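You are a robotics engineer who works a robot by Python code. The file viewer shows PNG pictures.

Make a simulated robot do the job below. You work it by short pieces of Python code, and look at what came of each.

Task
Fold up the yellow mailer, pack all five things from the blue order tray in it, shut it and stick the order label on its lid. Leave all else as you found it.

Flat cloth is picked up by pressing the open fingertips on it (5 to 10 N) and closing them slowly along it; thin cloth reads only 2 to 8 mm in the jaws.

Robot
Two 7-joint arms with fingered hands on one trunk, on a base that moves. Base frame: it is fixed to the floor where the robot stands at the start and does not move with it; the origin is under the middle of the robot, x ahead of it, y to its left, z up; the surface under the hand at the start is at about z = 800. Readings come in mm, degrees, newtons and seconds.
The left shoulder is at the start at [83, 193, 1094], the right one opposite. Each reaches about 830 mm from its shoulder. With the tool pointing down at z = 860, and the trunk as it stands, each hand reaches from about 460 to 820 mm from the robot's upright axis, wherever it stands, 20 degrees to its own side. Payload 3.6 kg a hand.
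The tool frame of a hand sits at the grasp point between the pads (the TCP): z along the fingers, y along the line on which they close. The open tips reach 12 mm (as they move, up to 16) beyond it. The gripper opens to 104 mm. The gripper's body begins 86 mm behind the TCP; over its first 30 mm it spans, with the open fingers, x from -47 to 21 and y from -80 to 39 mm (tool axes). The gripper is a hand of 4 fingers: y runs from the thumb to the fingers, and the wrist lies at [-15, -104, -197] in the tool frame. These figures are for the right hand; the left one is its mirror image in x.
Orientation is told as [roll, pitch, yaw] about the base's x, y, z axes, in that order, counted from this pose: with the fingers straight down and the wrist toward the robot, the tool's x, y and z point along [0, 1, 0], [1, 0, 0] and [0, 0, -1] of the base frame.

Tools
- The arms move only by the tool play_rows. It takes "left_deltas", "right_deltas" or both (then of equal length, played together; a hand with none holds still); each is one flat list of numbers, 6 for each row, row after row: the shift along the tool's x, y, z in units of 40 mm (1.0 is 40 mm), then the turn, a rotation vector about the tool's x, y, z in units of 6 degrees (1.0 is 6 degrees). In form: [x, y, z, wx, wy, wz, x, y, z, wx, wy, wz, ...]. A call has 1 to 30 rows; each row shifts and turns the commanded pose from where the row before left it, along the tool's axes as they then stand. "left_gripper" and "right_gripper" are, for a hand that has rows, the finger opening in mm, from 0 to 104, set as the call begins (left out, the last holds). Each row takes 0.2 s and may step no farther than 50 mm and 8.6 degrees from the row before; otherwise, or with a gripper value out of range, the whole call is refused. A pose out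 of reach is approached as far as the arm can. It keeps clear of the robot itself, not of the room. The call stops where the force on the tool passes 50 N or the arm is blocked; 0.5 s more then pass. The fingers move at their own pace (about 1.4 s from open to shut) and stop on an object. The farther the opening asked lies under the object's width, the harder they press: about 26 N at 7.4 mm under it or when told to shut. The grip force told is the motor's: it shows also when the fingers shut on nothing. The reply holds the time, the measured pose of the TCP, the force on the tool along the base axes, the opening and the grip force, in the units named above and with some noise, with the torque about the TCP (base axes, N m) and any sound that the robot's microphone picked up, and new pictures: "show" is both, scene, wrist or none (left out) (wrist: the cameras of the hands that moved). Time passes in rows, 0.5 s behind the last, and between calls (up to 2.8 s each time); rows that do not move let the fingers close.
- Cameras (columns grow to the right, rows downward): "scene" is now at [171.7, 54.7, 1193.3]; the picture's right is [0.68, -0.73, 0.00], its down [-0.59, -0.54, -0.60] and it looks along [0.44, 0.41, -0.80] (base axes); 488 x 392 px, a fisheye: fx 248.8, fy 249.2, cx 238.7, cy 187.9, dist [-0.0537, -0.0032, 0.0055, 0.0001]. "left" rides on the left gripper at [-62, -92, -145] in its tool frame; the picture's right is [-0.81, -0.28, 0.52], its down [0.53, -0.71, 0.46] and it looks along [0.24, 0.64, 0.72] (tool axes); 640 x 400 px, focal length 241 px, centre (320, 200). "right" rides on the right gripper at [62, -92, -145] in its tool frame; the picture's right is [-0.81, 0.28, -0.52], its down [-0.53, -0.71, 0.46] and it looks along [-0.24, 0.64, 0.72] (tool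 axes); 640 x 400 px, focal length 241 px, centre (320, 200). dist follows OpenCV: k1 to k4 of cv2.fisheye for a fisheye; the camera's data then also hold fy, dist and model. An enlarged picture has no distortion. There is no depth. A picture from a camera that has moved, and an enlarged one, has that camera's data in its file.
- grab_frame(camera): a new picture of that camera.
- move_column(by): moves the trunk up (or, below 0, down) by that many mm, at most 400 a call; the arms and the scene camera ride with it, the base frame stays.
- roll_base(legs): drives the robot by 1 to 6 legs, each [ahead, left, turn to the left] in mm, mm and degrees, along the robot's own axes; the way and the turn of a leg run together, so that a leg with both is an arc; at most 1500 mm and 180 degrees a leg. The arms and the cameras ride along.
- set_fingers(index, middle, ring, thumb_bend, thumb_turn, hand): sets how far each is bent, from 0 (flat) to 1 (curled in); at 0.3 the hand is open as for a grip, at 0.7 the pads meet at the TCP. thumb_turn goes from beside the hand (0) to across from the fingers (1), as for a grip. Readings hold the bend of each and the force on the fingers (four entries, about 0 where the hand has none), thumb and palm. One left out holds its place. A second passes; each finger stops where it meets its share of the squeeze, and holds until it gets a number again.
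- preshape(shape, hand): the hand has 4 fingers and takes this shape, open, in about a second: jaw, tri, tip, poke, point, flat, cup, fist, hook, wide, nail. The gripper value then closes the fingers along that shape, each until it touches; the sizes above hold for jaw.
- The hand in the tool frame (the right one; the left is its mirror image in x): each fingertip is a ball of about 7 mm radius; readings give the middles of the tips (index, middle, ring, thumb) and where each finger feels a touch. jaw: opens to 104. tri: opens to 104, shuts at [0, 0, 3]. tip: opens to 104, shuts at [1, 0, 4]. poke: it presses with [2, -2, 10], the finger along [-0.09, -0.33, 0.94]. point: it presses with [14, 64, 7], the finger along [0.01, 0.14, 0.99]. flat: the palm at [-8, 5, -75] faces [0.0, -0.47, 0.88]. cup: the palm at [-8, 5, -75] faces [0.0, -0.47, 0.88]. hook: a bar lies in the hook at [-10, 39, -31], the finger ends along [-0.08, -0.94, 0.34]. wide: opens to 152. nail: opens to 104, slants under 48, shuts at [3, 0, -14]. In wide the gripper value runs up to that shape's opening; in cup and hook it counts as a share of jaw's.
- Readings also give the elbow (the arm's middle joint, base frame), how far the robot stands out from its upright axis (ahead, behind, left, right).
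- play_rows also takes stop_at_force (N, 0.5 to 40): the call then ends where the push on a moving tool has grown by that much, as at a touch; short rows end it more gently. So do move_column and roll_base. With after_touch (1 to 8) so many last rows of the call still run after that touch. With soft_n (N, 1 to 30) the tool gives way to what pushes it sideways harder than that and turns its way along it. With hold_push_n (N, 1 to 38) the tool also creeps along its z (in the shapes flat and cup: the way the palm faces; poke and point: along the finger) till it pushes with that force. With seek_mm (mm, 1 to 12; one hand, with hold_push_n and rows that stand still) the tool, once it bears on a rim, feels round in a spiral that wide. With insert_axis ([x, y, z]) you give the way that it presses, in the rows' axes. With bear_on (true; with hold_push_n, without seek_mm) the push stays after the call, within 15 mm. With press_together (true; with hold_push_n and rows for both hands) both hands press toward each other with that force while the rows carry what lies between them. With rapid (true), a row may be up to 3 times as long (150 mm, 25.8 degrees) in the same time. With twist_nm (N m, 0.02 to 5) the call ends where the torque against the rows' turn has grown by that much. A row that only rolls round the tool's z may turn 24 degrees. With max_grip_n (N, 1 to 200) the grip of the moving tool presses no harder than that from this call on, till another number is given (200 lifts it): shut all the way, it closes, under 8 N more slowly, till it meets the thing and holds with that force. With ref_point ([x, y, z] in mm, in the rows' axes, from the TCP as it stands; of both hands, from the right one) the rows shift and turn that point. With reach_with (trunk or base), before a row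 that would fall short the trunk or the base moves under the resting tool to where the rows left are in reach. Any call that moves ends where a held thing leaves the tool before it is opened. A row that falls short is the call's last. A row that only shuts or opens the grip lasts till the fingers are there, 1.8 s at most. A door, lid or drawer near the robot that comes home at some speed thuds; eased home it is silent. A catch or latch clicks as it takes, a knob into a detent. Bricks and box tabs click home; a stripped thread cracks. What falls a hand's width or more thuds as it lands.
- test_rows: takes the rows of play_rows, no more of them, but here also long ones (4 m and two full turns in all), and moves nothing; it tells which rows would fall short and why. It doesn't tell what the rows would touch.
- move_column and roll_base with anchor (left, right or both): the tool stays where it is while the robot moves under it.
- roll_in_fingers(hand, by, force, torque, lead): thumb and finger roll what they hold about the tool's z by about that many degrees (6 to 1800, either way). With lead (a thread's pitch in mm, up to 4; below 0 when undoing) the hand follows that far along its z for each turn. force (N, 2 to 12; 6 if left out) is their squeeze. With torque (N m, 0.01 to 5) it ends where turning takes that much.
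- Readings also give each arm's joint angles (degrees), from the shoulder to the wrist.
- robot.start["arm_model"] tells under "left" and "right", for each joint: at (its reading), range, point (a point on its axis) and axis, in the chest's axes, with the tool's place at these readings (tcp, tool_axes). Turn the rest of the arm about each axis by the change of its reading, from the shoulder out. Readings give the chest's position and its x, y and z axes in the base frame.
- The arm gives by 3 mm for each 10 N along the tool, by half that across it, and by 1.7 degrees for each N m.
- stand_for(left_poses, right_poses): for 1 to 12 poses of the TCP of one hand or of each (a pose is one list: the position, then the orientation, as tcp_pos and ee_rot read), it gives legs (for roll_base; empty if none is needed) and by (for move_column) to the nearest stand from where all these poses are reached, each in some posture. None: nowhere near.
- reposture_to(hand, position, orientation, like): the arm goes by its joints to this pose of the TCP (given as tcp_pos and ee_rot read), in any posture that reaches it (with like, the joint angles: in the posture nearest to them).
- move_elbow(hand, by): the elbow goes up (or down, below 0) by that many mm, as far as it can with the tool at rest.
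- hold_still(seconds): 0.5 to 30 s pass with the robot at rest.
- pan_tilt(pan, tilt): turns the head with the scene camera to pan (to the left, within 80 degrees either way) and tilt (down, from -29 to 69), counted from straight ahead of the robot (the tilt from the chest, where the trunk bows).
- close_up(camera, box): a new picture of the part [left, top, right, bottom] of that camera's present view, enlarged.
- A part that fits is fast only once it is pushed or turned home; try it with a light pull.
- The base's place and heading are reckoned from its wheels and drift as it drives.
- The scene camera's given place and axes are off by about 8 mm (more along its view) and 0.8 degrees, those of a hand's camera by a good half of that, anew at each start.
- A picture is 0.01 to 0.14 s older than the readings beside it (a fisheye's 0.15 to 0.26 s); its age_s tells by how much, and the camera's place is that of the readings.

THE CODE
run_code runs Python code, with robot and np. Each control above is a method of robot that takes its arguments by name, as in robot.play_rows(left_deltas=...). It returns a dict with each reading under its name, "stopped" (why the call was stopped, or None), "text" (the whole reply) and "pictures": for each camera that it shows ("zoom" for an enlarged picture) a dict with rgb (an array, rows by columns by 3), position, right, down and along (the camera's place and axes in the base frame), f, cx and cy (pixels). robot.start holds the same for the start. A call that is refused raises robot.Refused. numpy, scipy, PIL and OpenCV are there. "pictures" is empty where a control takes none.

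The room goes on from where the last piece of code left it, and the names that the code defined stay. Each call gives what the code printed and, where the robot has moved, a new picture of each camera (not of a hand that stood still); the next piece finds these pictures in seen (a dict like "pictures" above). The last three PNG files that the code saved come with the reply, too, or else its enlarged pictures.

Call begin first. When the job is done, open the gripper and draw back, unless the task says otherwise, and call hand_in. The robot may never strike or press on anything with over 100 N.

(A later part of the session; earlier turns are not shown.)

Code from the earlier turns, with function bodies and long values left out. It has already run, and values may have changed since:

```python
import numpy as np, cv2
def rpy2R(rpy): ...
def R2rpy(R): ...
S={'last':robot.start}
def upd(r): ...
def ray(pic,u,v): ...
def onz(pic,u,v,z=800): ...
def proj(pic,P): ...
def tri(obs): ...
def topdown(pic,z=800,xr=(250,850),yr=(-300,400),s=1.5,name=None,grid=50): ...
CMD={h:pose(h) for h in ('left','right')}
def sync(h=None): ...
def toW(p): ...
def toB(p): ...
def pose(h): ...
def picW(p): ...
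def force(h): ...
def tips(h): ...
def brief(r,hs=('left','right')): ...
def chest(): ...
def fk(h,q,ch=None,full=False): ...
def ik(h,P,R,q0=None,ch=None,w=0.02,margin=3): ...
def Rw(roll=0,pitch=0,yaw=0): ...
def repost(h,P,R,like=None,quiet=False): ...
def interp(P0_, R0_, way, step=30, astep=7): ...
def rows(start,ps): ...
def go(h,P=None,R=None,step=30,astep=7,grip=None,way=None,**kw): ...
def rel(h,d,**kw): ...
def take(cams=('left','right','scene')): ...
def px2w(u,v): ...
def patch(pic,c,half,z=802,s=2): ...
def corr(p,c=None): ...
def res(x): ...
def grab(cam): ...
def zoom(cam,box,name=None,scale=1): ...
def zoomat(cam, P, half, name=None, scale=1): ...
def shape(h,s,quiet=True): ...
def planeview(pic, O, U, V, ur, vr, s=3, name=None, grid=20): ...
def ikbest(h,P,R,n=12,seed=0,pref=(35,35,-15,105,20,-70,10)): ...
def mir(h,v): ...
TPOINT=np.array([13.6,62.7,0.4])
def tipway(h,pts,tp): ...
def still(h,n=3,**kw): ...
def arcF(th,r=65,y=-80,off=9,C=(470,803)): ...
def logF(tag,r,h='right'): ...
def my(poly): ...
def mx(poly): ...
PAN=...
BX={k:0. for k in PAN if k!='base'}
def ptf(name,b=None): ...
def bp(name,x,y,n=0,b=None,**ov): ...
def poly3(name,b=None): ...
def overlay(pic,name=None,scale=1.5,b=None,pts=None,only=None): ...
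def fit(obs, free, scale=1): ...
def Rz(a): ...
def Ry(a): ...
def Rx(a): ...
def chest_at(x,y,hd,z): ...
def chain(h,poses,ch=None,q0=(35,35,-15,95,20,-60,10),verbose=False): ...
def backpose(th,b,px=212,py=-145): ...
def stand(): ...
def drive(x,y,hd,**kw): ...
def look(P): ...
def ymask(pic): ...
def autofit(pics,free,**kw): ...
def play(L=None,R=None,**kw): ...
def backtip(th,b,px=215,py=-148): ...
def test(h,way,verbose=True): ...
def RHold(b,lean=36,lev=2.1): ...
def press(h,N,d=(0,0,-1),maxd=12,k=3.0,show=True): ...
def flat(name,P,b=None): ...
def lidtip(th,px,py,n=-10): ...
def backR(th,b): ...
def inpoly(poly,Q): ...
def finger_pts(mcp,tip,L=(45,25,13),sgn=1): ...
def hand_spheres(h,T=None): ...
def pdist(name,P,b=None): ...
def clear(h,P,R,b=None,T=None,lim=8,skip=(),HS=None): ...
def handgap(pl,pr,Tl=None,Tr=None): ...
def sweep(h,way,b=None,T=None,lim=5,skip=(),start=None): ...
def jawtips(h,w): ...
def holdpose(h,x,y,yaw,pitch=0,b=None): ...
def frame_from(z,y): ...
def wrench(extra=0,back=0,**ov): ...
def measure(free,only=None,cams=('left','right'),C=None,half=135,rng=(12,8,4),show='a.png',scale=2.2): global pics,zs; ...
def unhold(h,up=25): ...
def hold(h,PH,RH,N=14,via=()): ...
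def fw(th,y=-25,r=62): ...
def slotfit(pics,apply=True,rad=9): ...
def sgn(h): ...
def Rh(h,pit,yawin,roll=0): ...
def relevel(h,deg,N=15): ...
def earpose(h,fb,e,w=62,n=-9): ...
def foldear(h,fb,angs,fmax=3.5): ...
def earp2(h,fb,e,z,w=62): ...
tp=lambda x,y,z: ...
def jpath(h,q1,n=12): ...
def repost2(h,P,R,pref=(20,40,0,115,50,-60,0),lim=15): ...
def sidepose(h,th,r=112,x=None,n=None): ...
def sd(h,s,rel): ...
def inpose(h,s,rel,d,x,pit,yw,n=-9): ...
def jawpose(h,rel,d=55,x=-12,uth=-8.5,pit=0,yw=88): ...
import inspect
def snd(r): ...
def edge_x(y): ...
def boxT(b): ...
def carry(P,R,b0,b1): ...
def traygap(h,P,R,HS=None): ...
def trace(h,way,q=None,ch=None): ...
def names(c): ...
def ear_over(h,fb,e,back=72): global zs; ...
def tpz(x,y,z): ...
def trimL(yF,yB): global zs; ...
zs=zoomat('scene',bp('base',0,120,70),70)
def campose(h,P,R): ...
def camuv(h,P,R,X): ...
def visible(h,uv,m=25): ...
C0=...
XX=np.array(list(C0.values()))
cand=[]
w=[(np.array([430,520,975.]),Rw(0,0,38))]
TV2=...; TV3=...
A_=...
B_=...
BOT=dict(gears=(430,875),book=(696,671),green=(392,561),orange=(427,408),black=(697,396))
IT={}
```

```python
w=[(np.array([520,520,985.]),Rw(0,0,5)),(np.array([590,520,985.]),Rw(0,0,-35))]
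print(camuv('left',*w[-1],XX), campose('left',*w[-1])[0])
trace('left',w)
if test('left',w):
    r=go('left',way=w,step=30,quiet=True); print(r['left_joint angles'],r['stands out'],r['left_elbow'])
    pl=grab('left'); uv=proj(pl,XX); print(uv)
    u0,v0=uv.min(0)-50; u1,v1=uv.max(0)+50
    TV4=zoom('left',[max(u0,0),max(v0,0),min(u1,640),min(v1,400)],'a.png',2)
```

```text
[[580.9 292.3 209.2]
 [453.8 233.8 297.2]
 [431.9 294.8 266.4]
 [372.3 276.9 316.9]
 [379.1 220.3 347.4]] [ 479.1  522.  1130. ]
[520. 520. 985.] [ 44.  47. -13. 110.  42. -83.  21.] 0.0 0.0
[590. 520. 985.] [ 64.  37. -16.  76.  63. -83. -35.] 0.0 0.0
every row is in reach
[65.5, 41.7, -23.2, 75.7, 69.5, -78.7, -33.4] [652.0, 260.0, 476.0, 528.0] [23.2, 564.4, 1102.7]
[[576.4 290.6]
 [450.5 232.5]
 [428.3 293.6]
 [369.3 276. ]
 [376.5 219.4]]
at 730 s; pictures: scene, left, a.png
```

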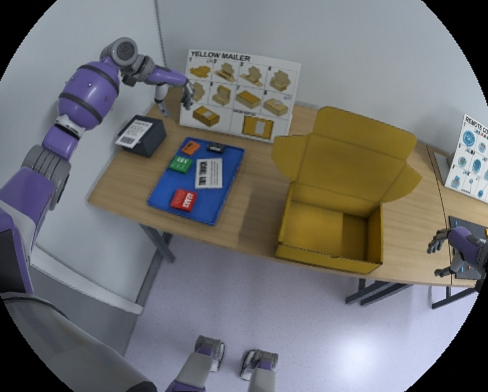

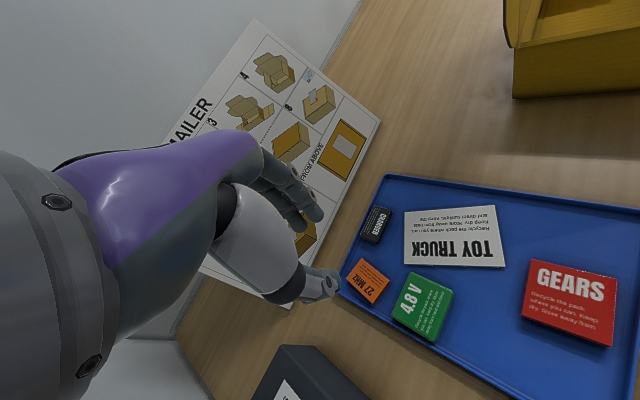

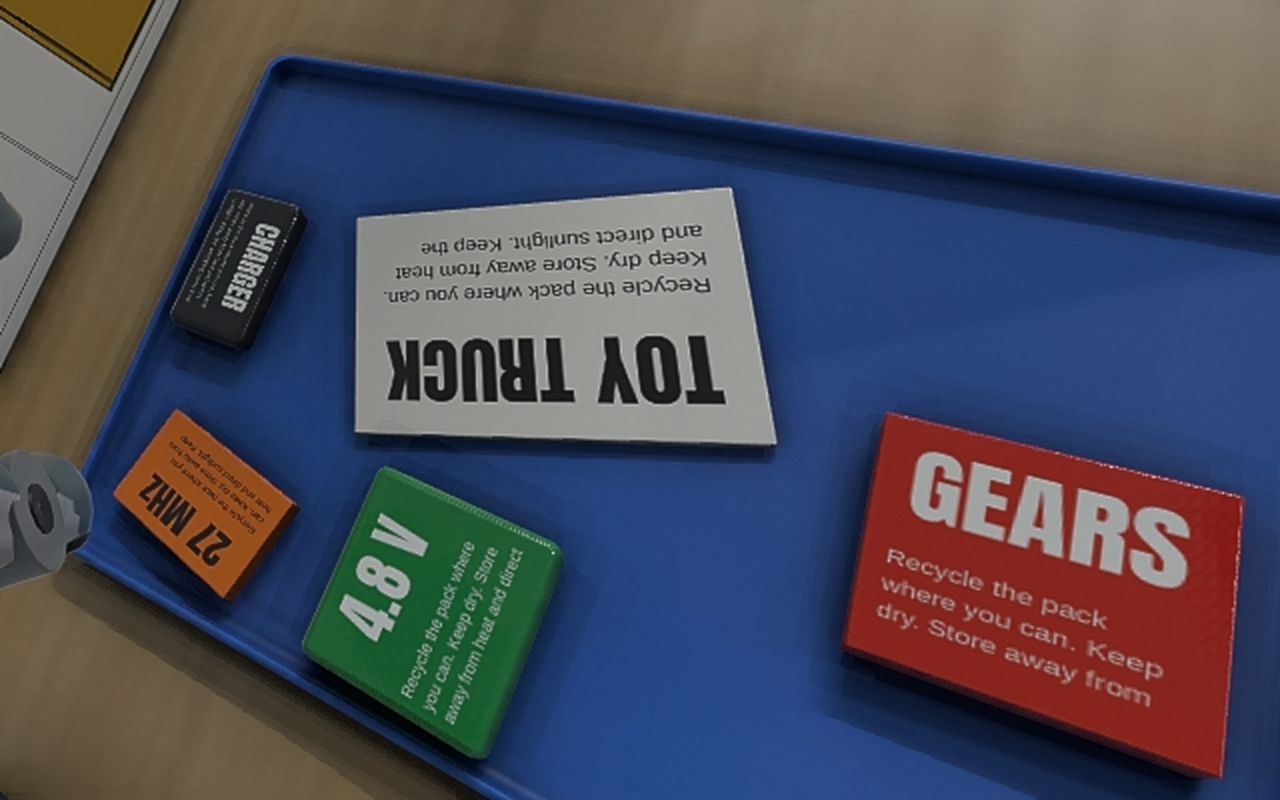

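```python
D_=dict(gears=[(843,645),(886,412),(1244,496),(1221,776)],book=[(356,431),(358,217),(731,187),(776,444)],green=[(300,652),(384,463),(563,546),(485,762)],orange=[(113,494),(176,409),(295,506),(226,597)],black=[(168,316),(229,188),(301,207),(238,347)])
for n in A_:
    Q=[tri([(TV3,a[0]/2,a[1]/2),(TV2,b[0]/2,b[1]/2),(TV4,d[0]/2,d[1]/2)]) for a,b,d in zip(A_[n],B_[n],D_[n])]; C=np.array([q[0] for q in Q])
    e1=(C[1]-C[0]+C[2]-C[3])/2; e2=(C[0]-C[3]+C[1]-C[2])/2
    yaw=(np.degrees(np.arctan2(e2[1],e2[0]))+np.degrees(np.arctan2(e1[1],e1[0]))+90)/2
    IT[n].update(c=C.mean(0),lx=np.linalg.norm(e2[:2]),ly=np.linalg.norm(e1[:2]),yaw=yaw)
    print(n,np.round(C.mean(0),1),'z',np.round(C[:,2],1),'lx %.1f ly %.1f yaw %.1f'%(IT[n]['lx'],IT[n]['ly'],yaw),'res',np.round(np.mean([q[1] for q in Q],0),1))
print('tray',tri([(TV3,985/2,70/2),(TV2,880/2,355/2),(TV4,278/2,55/2)]))
topdown(TV4,z=815,xr=(380,720),yr=(320,600),s=3,name='c.png',grid=25)
```

```text
gears [445.9 444.1 815.1] z [814.1 814.8 814.9 816.5] lx 55.6 ly 56.0 yaw 8.2 res [0.8 1.8 1.3]
book [557.6 424.5 806.1] z [806.5 805.5 805.7 806.9] lx 104.9 ly 74.2 yaw 25.3 res [0.8 1.1 1. ]
green [549.8 513.8 816.7] z [815.4 816.9 815.6 818.9] lx 49.1 ly 57.4 yaw 2.9 res [1.8 2.  2.1]
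orange [622.7 522.5 810.5] z [810.1 809.  809.5 813.5] lx 51.1 ly 35.4 yaw -7.8 res [0.9 1.5 1.3]
black [651.5 446.3 812.4] z [812.5 812.9 812.6 811.8] lx 28.0 ly 53.1 yaw 3.5 res [1.6 1.4 1.7]
tray (array([677.9, 362. , 809.8]), [0.38058456758991943, 0.9036224849772597, 0.8873637560890119])
at 730 s; pictures: c.png
```

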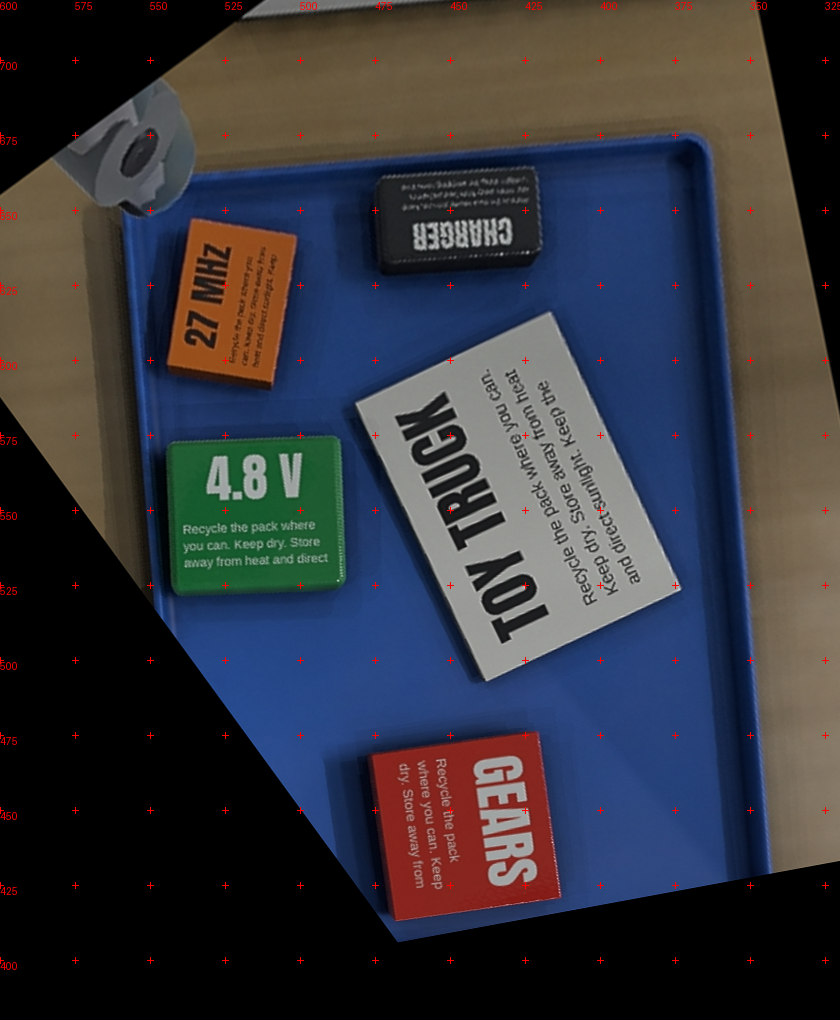

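```python
print(PAN['dL'],PAN['T'],PAN['lid'],sep='\n'); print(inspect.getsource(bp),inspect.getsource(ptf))
IT_STAND=stand()
w=[(np.array([400,450,965.]),Rw(0,0,-35))]
if test('left',w):
    go('left',way=w,step=30,quiet=True)
    r=drive(66,8,7.0)
    look([500,60,830])
    measure(['cx','cy','yaw','dL','dR','lid'],half=130,show='a.png')
```

```text
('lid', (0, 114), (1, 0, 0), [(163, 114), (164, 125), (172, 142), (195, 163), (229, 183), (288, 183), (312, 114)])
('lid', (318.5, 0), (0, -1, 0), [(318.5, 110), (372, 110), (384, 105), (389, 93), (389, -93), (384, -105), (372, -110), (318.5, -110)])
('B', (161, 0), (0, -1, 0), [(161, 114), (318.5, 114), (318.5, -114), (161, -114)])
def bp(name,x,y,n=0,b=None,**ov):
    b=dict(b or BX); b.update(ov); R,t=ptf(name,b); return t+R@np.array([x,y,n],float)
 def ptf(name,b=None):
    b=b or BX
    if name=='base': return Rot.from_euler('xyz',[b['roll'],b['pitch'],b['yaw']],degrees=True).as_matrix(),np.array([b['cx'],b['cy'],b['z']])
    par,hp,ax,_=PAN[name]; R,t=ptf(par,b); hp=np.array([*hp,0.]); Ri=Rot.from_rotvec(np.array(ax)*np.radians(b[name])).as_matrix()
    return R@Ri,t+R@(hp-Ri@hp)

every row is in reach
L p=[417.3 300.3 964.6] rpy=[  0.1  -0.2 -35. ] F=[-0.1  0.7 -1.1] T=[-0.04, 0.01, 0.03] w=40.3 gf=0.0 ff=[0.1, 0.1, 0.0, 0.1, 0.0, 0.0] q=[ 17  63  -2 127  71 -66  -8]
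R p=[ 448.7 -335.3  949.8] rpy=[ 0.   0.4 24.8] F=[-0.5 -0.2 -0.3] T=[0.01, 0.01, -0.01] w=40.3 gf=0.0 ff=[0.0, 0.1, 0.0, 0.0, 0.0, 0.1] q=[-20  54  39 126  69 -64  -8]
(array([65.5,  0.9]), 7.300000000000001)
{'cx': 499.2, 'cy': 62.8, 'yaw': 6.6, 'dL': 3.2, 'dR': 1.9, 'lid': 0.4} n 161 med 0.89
at 735 s; pictures: scene, right, left, a.png
```

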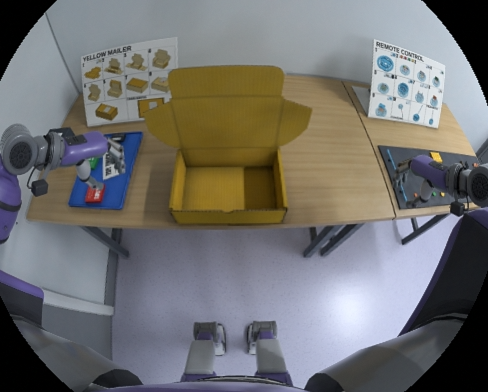

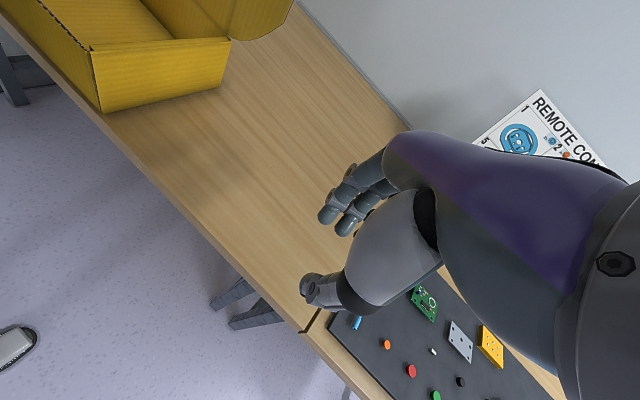

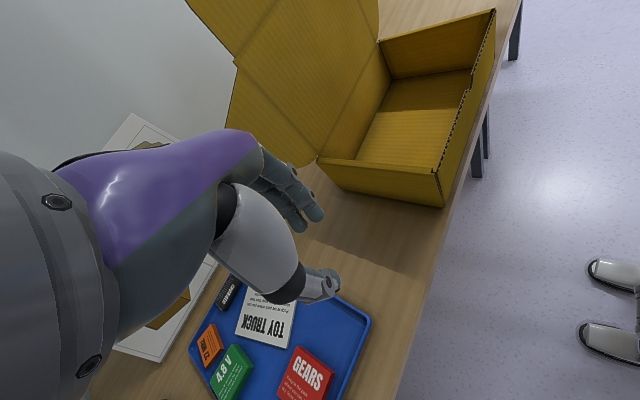

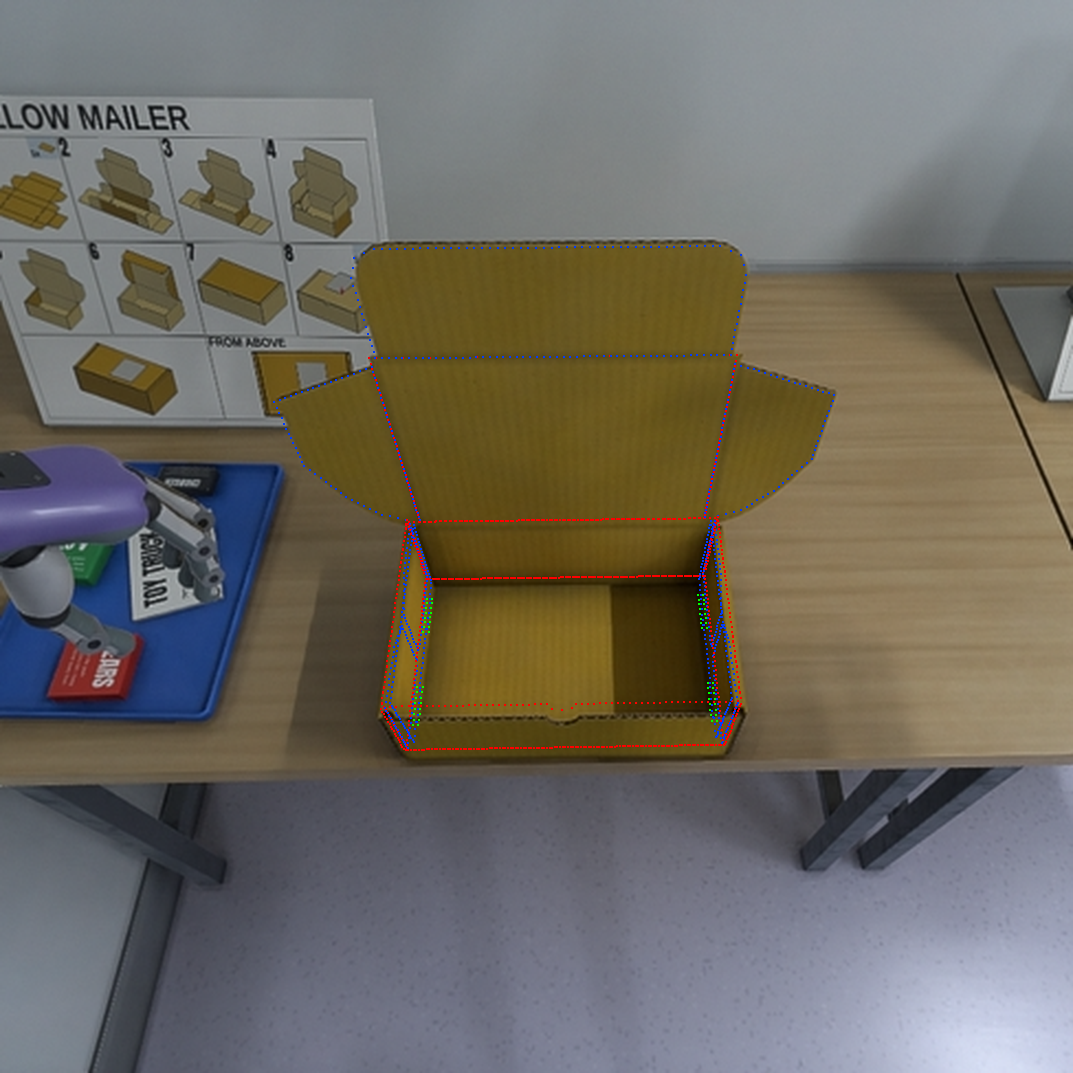

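```python
FLAPS=['F','sL','sR','dL','dR','T','lid']
BX.update(dL=0,dR=0,lid=0,T=0,cx=497)
measure(['cx','cy','yaw','dL','dR','lid','T'],half=110,show='a.png',rng=(8,5,3))
overlay(pics['left'],'b.png',1.5); overlay(pics['right'],'c.png',1.5)
b0=dict(BX)
for nm,p in (('scene',zs),('left',pics['left']),('right',pics['right'])):
    BX.update(b0); print(nm,end=' '); autofit([p],['cx','cy'],only=FLAPS,rng=(6,3))
BX.update(b0)
```

```text
{'cx': 492.8, 'cy': 61.3, 'yaw': 6.9, 'dL': -4.9, 'dR': -2.4, 'lid': -0.7, 'T': -2.6} n 305 med 1.4
scene {'cx': 492.1, 'cy': 61.3} n 167 med 1.0
left {'cx': 492.3, 'cy': 67.2} n 94 med 0.56
right {'cx': 491.8, 'cy': 59.2} n 52 med 0.51
at 735 s; pictures: a.png, b.png, c.png
```

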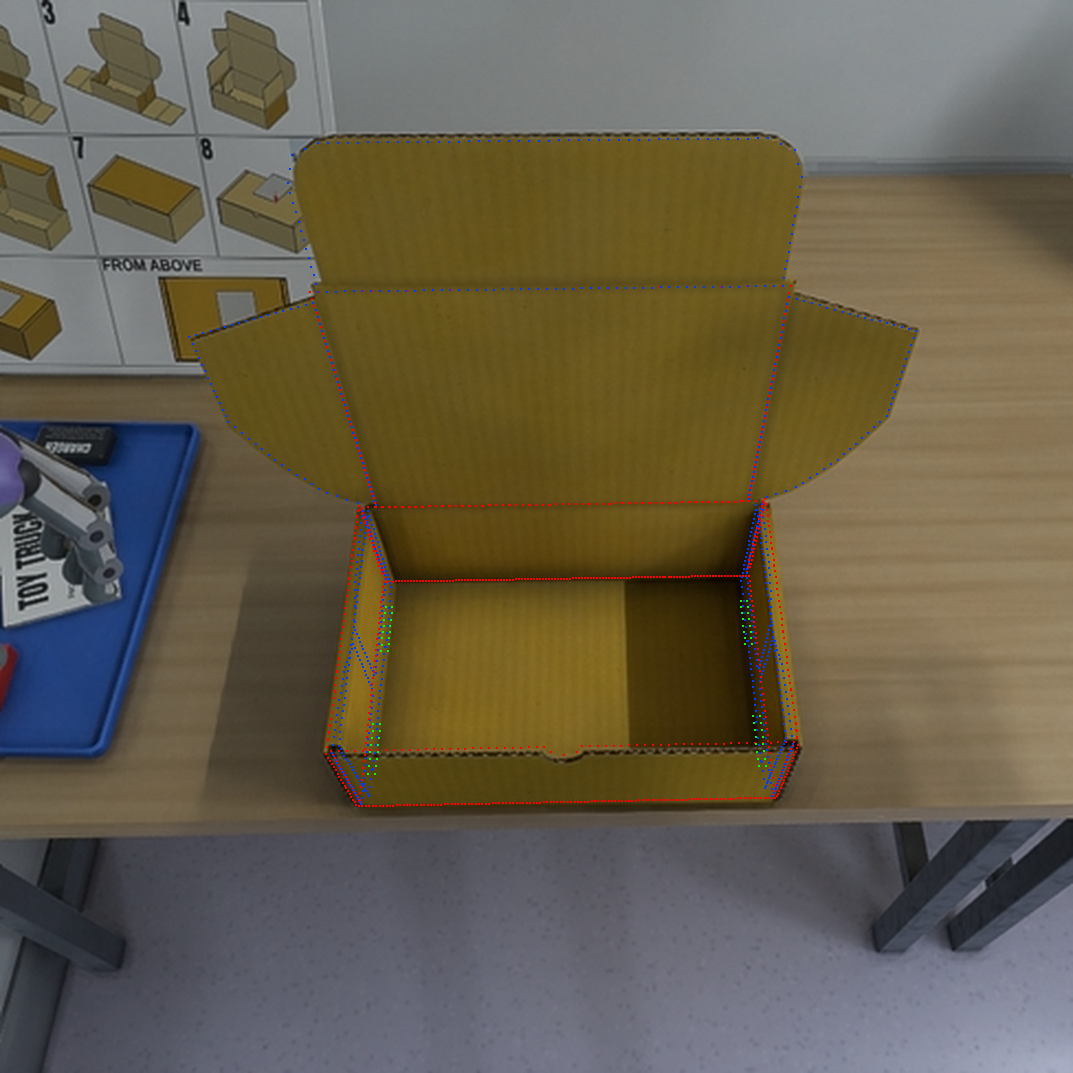

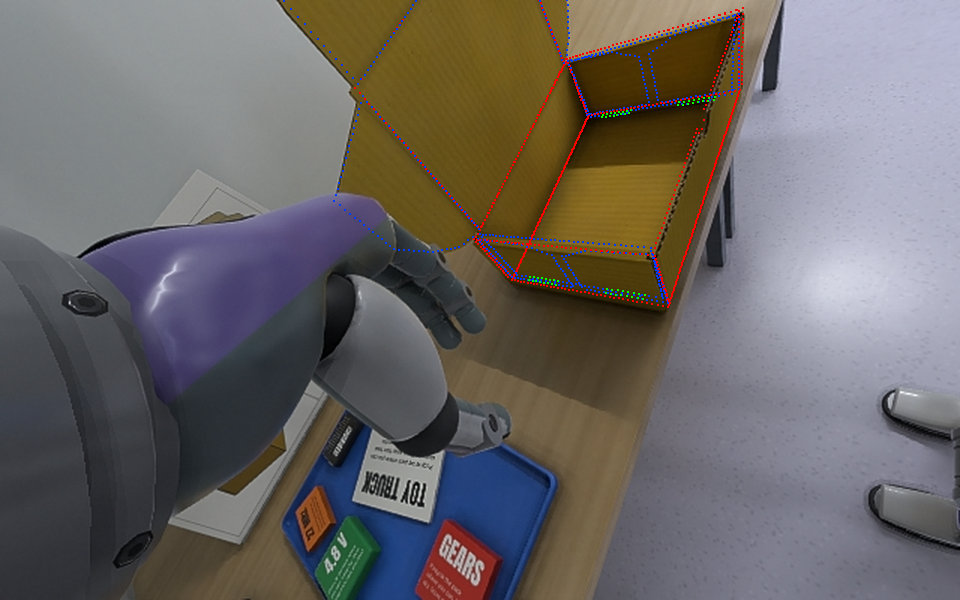

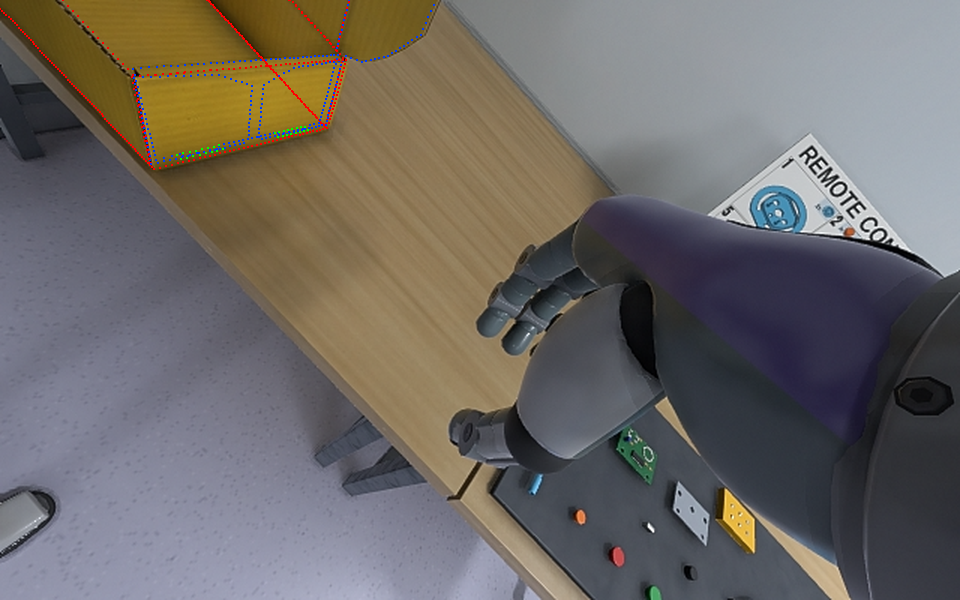

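```python
BX.update(cx=492.3,cy=62.5)
TP_L=np.array([[-13.6, 63.0, -0.5], [9.9, -6.8, -58.3], [25.4, -10.7, -62.9], [-17.4, 30.7, -27.1]])
def Tpt(h): return TP_L*([1,1,1] if h=='left' else [-1,1,1])
def dustpose(h,th,r=None,s=None,lam=None,n=-9):
    k='d'+h[0].upper(); r=np.interp(th,[0,60,100],[44,48,52]) if r is None else r; s=np.interp(th,[0,60,100],[42,50,62]) if s is None else s
    R=Rh(h,np.interp(th,[0,60,130],[-48,-42,-38]),np.interp(th,[0,45,90,130],[78,74,68,60]))
    ov={k:th}; 
    if lam is not None: ov['lid']=lam
    return bp(k,161+s,sgn(h)*(114+r),n,**ov)-R@mir(h,TPOINT),R
def holdpose2(h,x,y,yaw=80,lean=7):
    R=Rz(BX['yaw'])@Ry(-lean)@Rw(0,0,-sgn(h)*yaw)@Rx(0.7); P=bp('base',x,y); P[2]=809-(jawtips(h,80)@R.T)[:,2].min(); return P,R
PH,RH=holdpose2('right',10,5)
print(clear('right',PH,RH,T=jawtips('right',80),lim=14))
h='left'; W=[]
for th in (-20,-5,0,20,45,70,90,110,128):
    P,R=dustpose(h,th); b=dict(BX); b['dL']=max(th,BX['dL']); W.append((P,R))
    print(th,np.round(flat('base',P+R@mir(h,TPOINT))),clear(h,P,R,b,T=Tpt(h),lim=9),'|',handgap((P,R),(PH,RH),Tl=Tpt(h),Tr=jawtips('right',80)),'|',clear('right',PH,RH,b,T=jawtips('right',80),lim=14,skip=('base','B','F','lid')))
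trace(h,W); trace('right',[(PH,RH)],q=np.array([50,30,-39,107,66,-77,-39.]))
```

```text
base/idx3 -1, base/th3 -0, base/mid3 0, table/idx3 1, table/th3 2, table/mid3 3, base/ring3 6
-20 [106. 152. 121.] dL/idx1 5, dL/idx2 5 | (125, 'idx3', 'ring1') | table/idx3 1, table/th3 2, table/mid3 3, table/ring3 9, table/idx2 12
-5 [ 95. 157. 121.] dL/idx2 -4, dL/idx3 -2, dL/idx1 -1 | (124, 'idx3', 'ring1') | table/idx3 1, table/th3 2, table/mid3 3, table/ring3 9, table/idx2 12
0 [ 91. 158. 121.] dL/idx2 -3, dL/idx3 -1, dL/idx1 1 | (123, 'idx3', 'ring1') | table/idx3 1, table/th3 2, table/mid3 3, table/ring3 9, table/idx2 12
20 [ 75. 160. 124.] dL/idx3 1, dL/idx2 2, dL/idx1 8 | (121, 'idx3', 'ring1') | table/idx3 1, table/th3 2, table/mid3 3, table/ring3 9, table/idx2 12
45 [ 55. 154. 128.] dL/idx3 1, dL/idx2 5 | (113, 'idx3', 'ring1') | table/idx3 1, table/th3 2, table/mid3 3, table/ring3 9, table/idx2 12
70 [ 39. 139. 133.] dL/idx3 1, dL/idx2 7 | (101, 'idx3', 'mid1') | table/idx3 1, table/th3 2, table/mid3 3, table/ring3 9, table/idx2 12
90 [ 31. 123. 139.] dL/idx3 1, dL/idx2 8 | (87, 'idx3', 'palm') | table/idx3 1, table/th3 2, table/mid3 3, table/ring3 9, table/idx2 12
110 [ 30. 105. 142.] dL/idx3 1, dL/idx2 9 | (73, 'idx3', 'palm') | table/idx3 1, table/th3 2, table/mid3 3, table/ring3 9, table/idx2 12
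128 [ 36.  89. 142.] dL/idx3 1, dL/idx2 8 | (59, 'idx3', 'palm') | table/idx3 1, table/th3 2, table/mid3 3, table/ring3 9, table/idx2 12
[578. 271. 877.] [  69.   21.    1.   12.   94.  -98. -117.] 1.7 0.7
[567. 274. 877.] [  64.   22.    2.   20.   96.  -99. -113.] 0.0 0.0
[563. 275. 877.] [  61.   22.    3.   25.   97.  -99. -111.] 0.0 0.0
[545. 276. 882.] [  49.   23.    6.   47.   98.  -95. -100.] 0.0 0.0
[523. 269. 887.] [ 40.  23.   9.  63.  98. -92. -92.] 0.0 0.0
[506. 254. 894.] [ 32.  22.  11.  78.  96. -87. -84.] 0.0 0.0
[497. 237. 901.] [ 27.  20.  12.  87.  94. -83. -79.] 0.0 0.0
[495. 218. 905.] [ 23.  18.  11.  95.  90. -78. -74.] 0.0 0.0
[498. 203. 906.] [ 22.  16.  11. 100.  85. -74. -70.] 0.0 0.0
[502.  69. 813.] [ 46.  21. -46.  95.  51. -64. -40.] 0.0 0.0
at 735 s; pictures: none, as the robot has not moved
```

```python
r=upd(robot.move_column(by=-70,anchor='both')); sync(); print(chest()[0],r['stopped'],r['left_joint angles'],r['right_joint angles'])
shape('left','point')
h='right'; P,R=CMD[h]
way=[(np.array([470,-150,960.]),Rh(h,0,60)),(PH+[0,-25,125],RH)]
if sweep(h,way,lim=8) and test(h,way+[(PH,RH)]):
    r=go(h,way=way,step=30,grip=80,quiet=True)
    measure(['cx','cy','yaw'],half=110,show=None,rng=(8,5,3))
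    PH,RH=holdpose2('right',10,5)
    hold(h,PH,RH,N=26,via=[(PH+[0,-10,60],RH)])
    print(S['last']['right_joint angles'])
```

```text
[ 116.8   10.6 1184.2] None [24.3, 70.1, 10.9, 134.7, 81.5, -71.8, -1.7] [-17.1, 56.0, 56.7, 132.3, 79.0, -73.8, -4.3]
every row is in reach
{'cx': 494.7, 'cy': 61.9, 'yaw': 6.8} n 269 med 1.89
hold right [-0.3  1.  10.9] [2.2, 0.0, 0.1, 0.0, 9.1, 0.0] [array([30.6, 50.7, 11.9]), array([  2.9, -41.4,   9.3])]
[-65.7, 146.9, 63.0, 109.4, 63.6, -27.0, 8.1]
at 746 s; pictures: scene, right, left, 919_zoom.png
```

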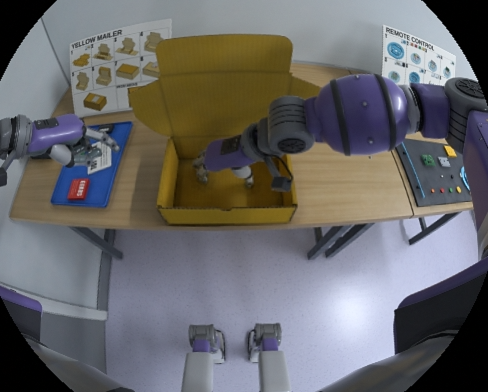

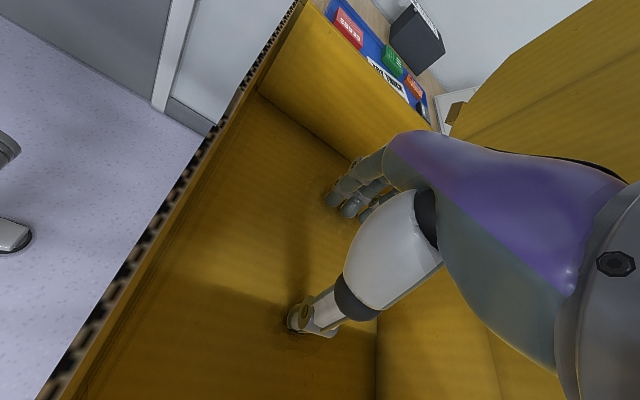

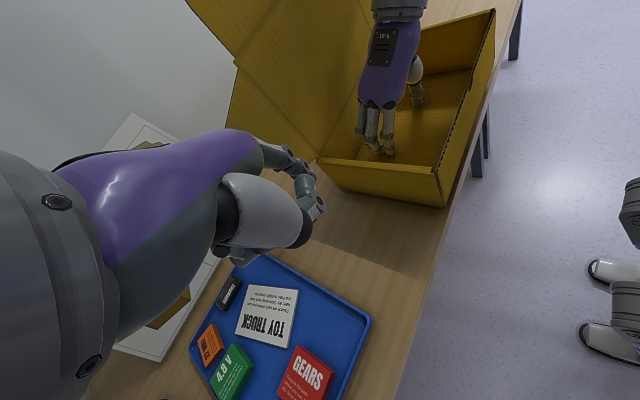

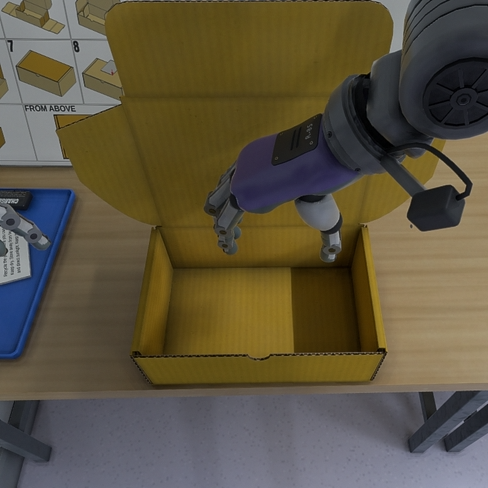

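```python
h='right'; unhold(h,20); P,R=CMD[h]
way=[(P+[0,-10,100],R),(np.array([450,-170,950.]),Rh(h,0,60))]
if sweep(h,way,lim=5) and test(h,way):
    r=go(h,way=way,step=25,quiet=True); print(r['right_joint angles'])
    ok=repost2(h,np.array([450,-170,950.]),Rh(h,0,60),pref=(35,45,-30,120,65,-65,-25))
    print(ok,S['last']['right_joint angles'])
```

```text
(resync right by 6.3 mm 0.2 deg)
every row is in reach
  (resync right by 2.6 mm 0.2 deg)
[-38.4, 89.8, 59.9, 136.1, 96.0, -50.1, -17.8]
target q [ 28.3  61.5   8.1 135.5  86.4 -80.6 -17.7] 0.0
path box [ 444.8 -211.7  946.1] [ 450.  -167.6  950.4]
R p=[ 449.3 -171.3  950. ] rpy=[-0.2 -0.1 66.9] F=[-0.2  0.2  0.1] T=[0.0, 0.0, -0.02] w=79.0 gf=0.1 ff=[0.0, 0.0, 0.0, 0.1, 0.0, 0.0] q=[ 28  64   7 136  87 -78 -17]
True [28.2, 63.7, 7.4, 136.0, 87.0, -78.3, -17.1]
at 753 s; pictures: scene, right
```

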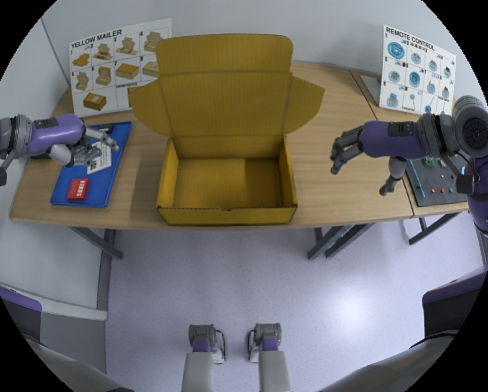

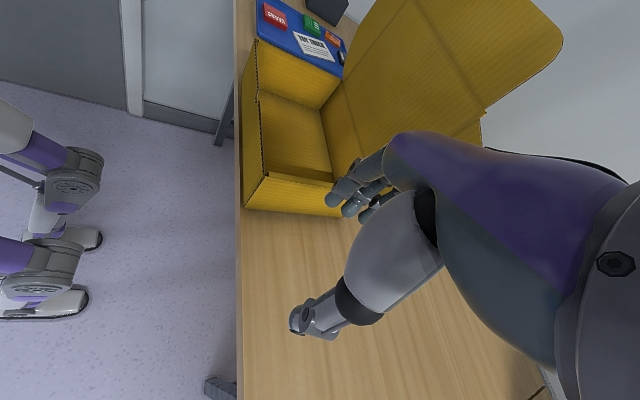

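```python
h='right'
way=[(np.array([490,-90,930.]),RH),(PH+[0,-25,115],RH)]
if sweep(h,way,lim=8) and test(h,way+[(PH,RH)]):
    r=go(h,way=way,step=25,quiet=True); print(r['right_joint angles'])
    if r['right_joint angles'][1]<80:
        hold(h,PH,RH,N=26,via=[(PH+[0,-10,60],RH)])
        print(S['last']['right_joint angles'])
        ff=S['last']['right_finger forces']; 
        if sum(ff[:3])<0.7*ff[4]: relevel(h,0.8,N=26)
```

```text
every row is in reach
[68.6, 27.8, -39.5, 119.1, 62.9, -87.3, -18.9]
hold right [-3.5 -3.4 25. ] [8.7, 0.1, 0.0, 0.1, 17.0, 0.0] [array([29.2, 50. , 12. ]), array([  1.8, -42.7,   8.4])]
[58.5, 25.5, -46.6, 109.0, 52.7, -72.5, -28.0]
hold right [-2.9 -2.4 25.5] [12.8, 0.0, 0.0, 0.0, 12.3, 0.1] [0.38, 0.4, 0.39, 0.39, 0.98]
at 763 s; pictures: scene, right
```

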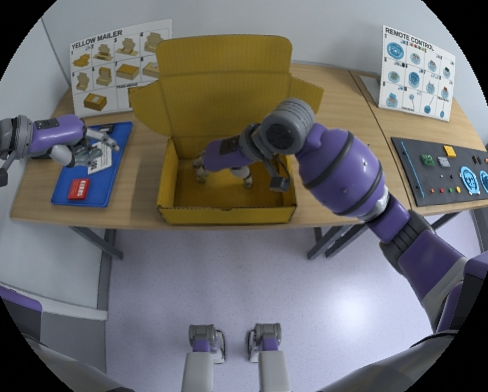

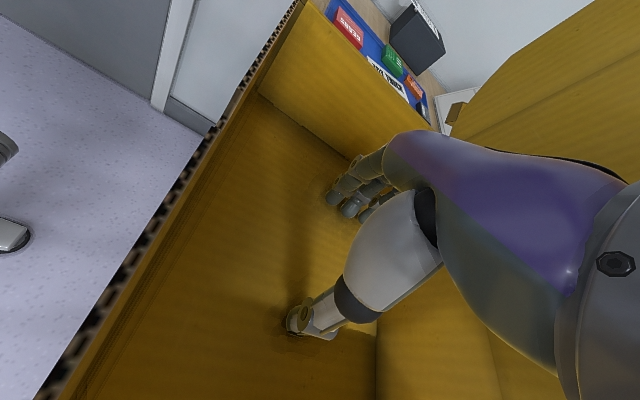

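```python
h='left'; M=Rz(BX['yaw']); Pd,Rd=dustpose(h,-24)
way=[(np.array([480,340,930.]),Rd),(Pd+M@[0,55,10],Rd),(Pd,Rd)]
ok=sweep(h,way,lim=5) and test(h,way+[dustpose(h,t) for t in (0,45,90,128)])
print([traygap(h,*w) for w in way]); trace(h,way)
if ok:
    r=go(h,way=way[:2],step=25,quiet=True); r=go(h,way=way[2:],step=12,quiet=True); logF('at',r,h); print(r['left_joint angles'])
    zs=zoomat('scene',bp('base',40,80,120),90); overlay(zs,'a.png',2.0,pts=tips('left')[:1])
```

```text
every row is in reach
[(81, 'wrist'), (38, 'wrist'), (28, 'wrist')]
[480. 340. 930.] [  43.   35.   17.   78.  115. -101.  -77.] 0.0 0.0
[577. 323. 887.] [  65.   29.    4.   46.  104. -101.  -92.] 0.0 0.0
[583. 269. 877.] [ 59.  24.   4.  57. 103. -95. -88.] 0.0 0.0
at [582.6 224.  922.6] [0.1, 0.0, 0.0, 0.0, 0.1, 0.0] None [-0.   1.2  1. ] [11.3, 0.0, 0.0, 0.0, 15.6, 0.0] 
[59.8, 28.6, -4.8, 56.2, 111.7, -90.5, -90.0]
at 768 s; pictures: scene, left, a.png
```

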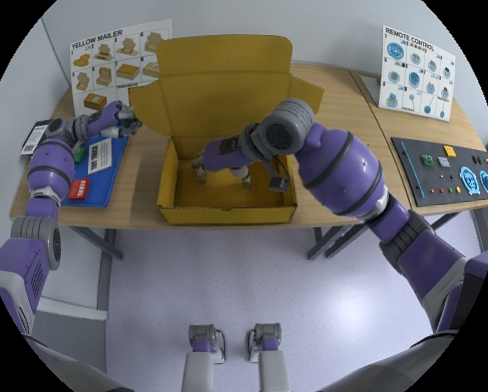

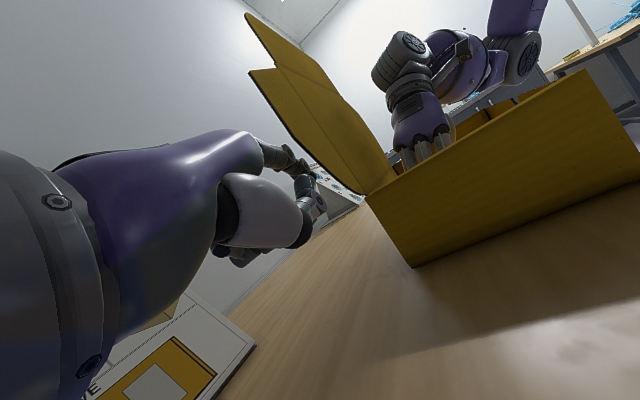

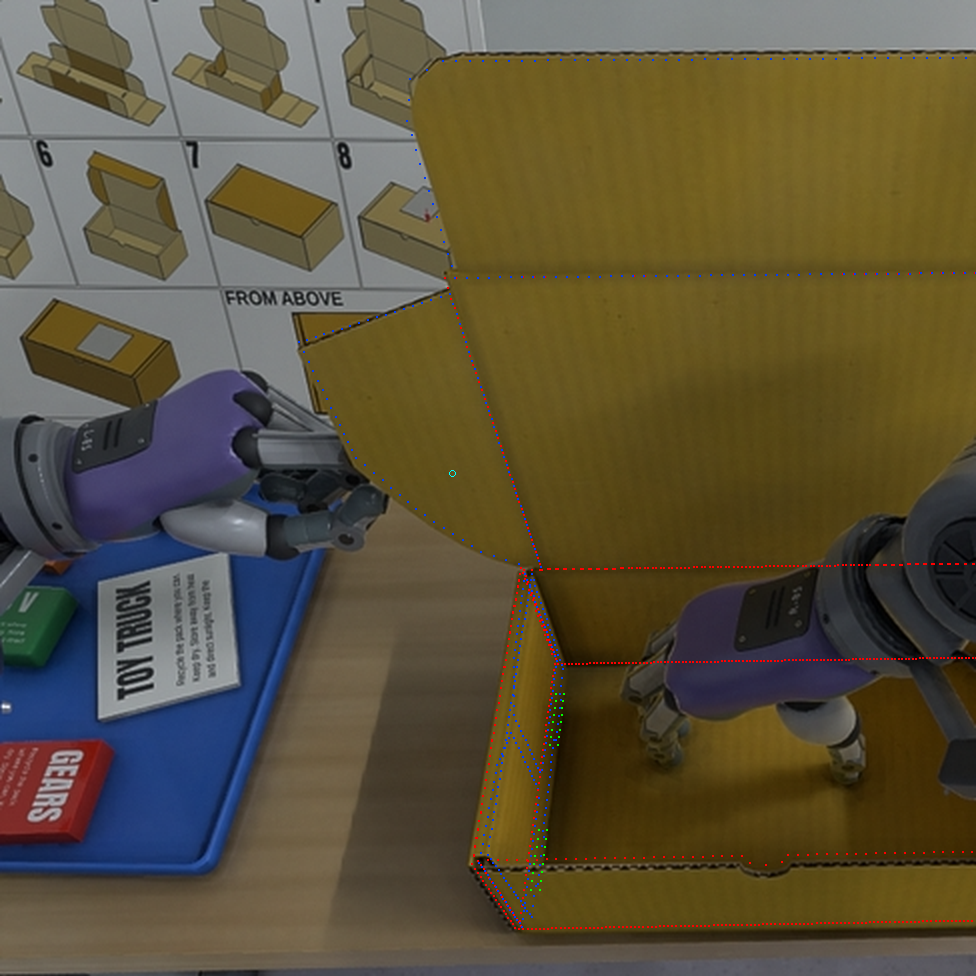

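```python
def dustgo(h,angs,fmax=7,**kw):
    for t in angs:
        r=go(h,way=[dustpose(h,t,**kw)],step=5,quiet=True); logF(t,r,h)
        if r['stopped'] or 'short' in r['text'] or max(r[h+'_finger forces'])>fmax: print('halt',r['text'][-200:] if r['stopped'] else ''); return False
    return True
ok=dustgo('left',[-8,2,12,23,35])
BX['dL']=30; BX['lid']=5
measure(['lid','dL'],only=['dL','T','lid','dR'],half=110,show='a.png',rng=(25,12,5),cams=('left',))
```

```text
-8 [572.2 228.  923.8] [0.2, 0.0, 0.0, 0.0, 0.0, 0.1] None [ 0.9 -0.2 -0.5] [11.5, 0.1, 0.1, 0.0, 14.7, 0.0] 
2 [564.8 229.  925. ] [0.9, 0.1, 0.0, 0.0, 0.0, 0.0] [[-20.1, 58.8, -22.1], None, None, None] [ 1.5 -0.2  0.3] [12.3, 0.1, 0.1, 0.0, 13.6, 0.0] 
12 [554.5 232.1 924. ] [1.0, 0.0, 0.0, 0.0, 0.1, 0.1] [[-18.0, 58.5, -19.4], None, None, None] [ 1.5  0.5 -1. ] [12.6, 0.0, 0.0, 0.0, 13.2, 0.0] 
23 [547.6 228.2 926.6] [1.5, 0.1, 0.0, 0.0, 0.0, 0.0] [[-17.0, 65.4, 0.3], None, None, None] [ 2.3  0.2 -1.1] [12.9, 0.0, 0.1, 0.0, 13.1, 0.0] 
35 [538.8 228.5 929. ] [3.7, 0.0, 0.1, 0.0, 0.0, 0.0] [[-17.2, 67.1, 7.0], None, None, None] [ 2.5  0.9 -1.1] [13.4, 0.1, 0.0, 0.1, 13.3, 0.0] 
{'lid': 10.1, 'dL': 19.0} n 154 med 1.23
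at 773 s; pictures: scene, right, left, a.png
```

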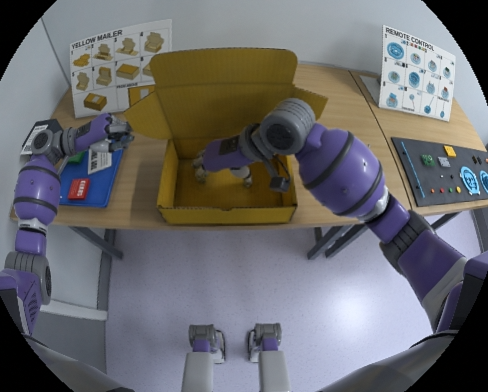

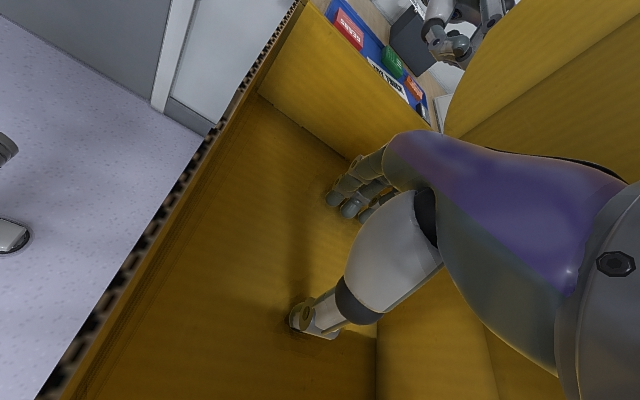

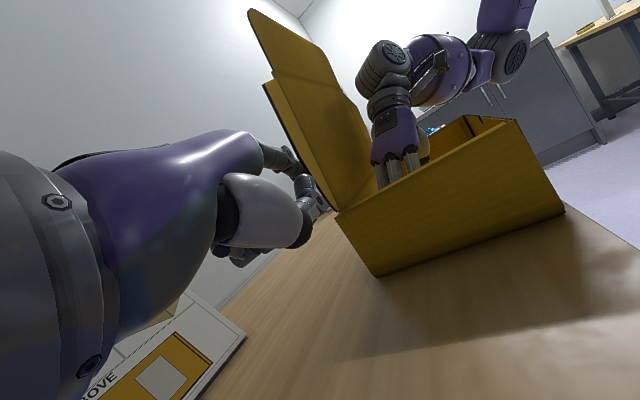

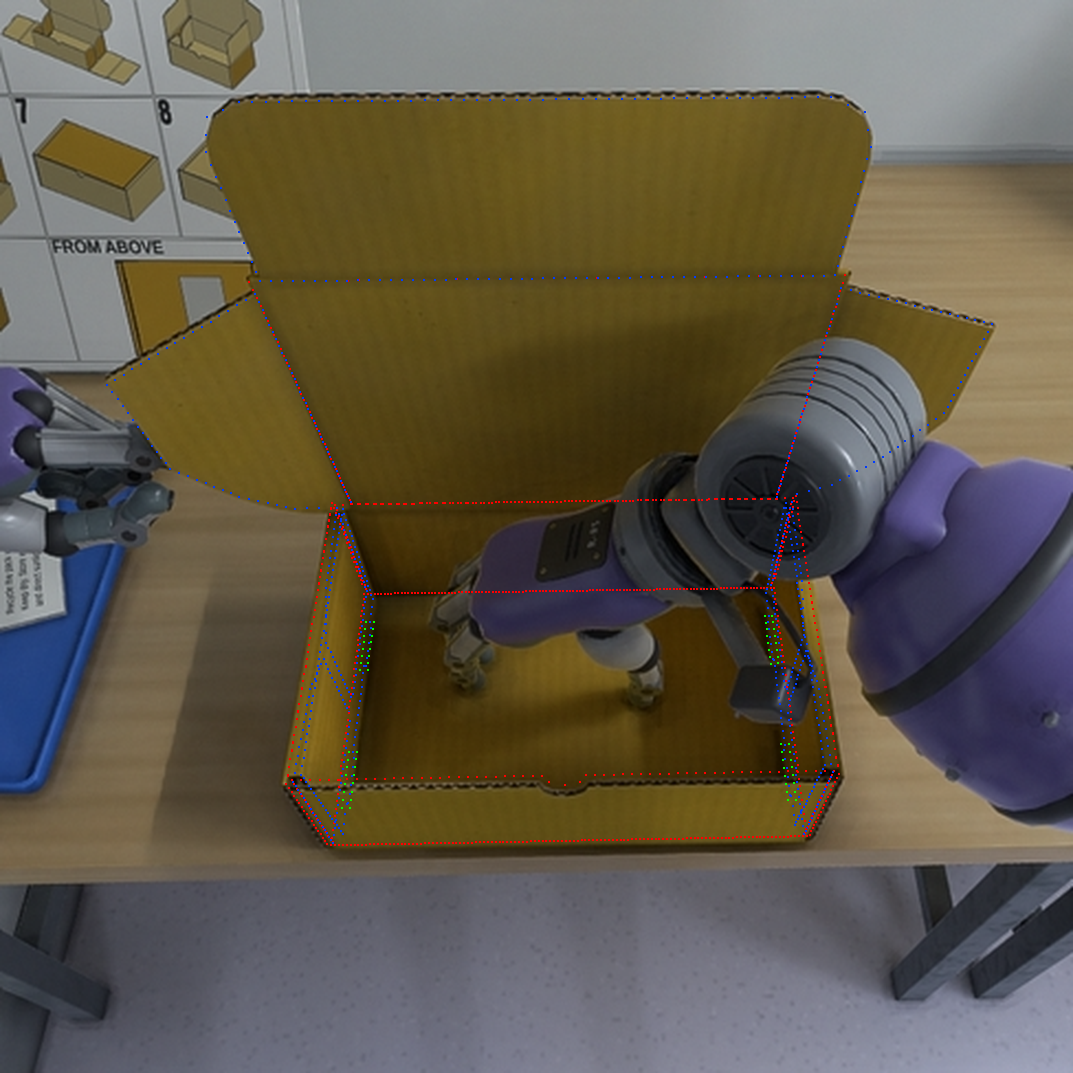

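```python
ok=dustgo('left',[30,40,52,64],lam=10)
BX['dL']=58; BX['lid']=11
measure(['lid','dL'],only=['dL','T','lid','dR'],half=110,show='a.png',rng=(25,12,5),cams=('left',))
print(clear('right',*CMD['right'],lim=15,skip=('base',)))
```

```text
30 [536.2 226.4 927. ] [3.7, 0.1, 0.1, 0.0, 0.0, 0.1] [[-18.3, 70.9, 3.7], None, None, None] [ 2.7  0.9 -0.1] [12.8, 0.2, 0.1, 0.0, 13.2, 0.0] 
40 [526.7 223.6 925.6] [3.9, 0.1, 0.0, 0.1, 0.0, 0.1] [[-19.4, 68.3, 4.9], None, None, None] [3.4 2.6 0.2] [12.6, 0.0, 0.1, 0.0, 13.8, 0.1] 
52 [518.2 217.4 926.8] [3.2, 0.0, 0.0, 0.1, 0.0, 0.1] [[-18.9, 68.2, 4.3], None, None, None] [1.7 1.1 0.7] [13.0, 0.0, 0.1, 0.1, 13.2, 0.0] 
64 [509.4 211.  926.1] [2.7, 0.0, 0.0, 0.0, 0.0, 0.1] [[-19.1, 67.3, 5.2], None, None, None] [ 2.4  2.4 -0.7] [12.3, 0.0, 0.0, 0.0, 13.7, 0.0] 
{'lid': 10.0, 'dL': 66.4} n 128 med 2.83
table/th3 3, table/idx3 4, table/mid3 6, table/ring3 10, table/idx2 15
at 777 s; pictures: scene, left, a.png
```

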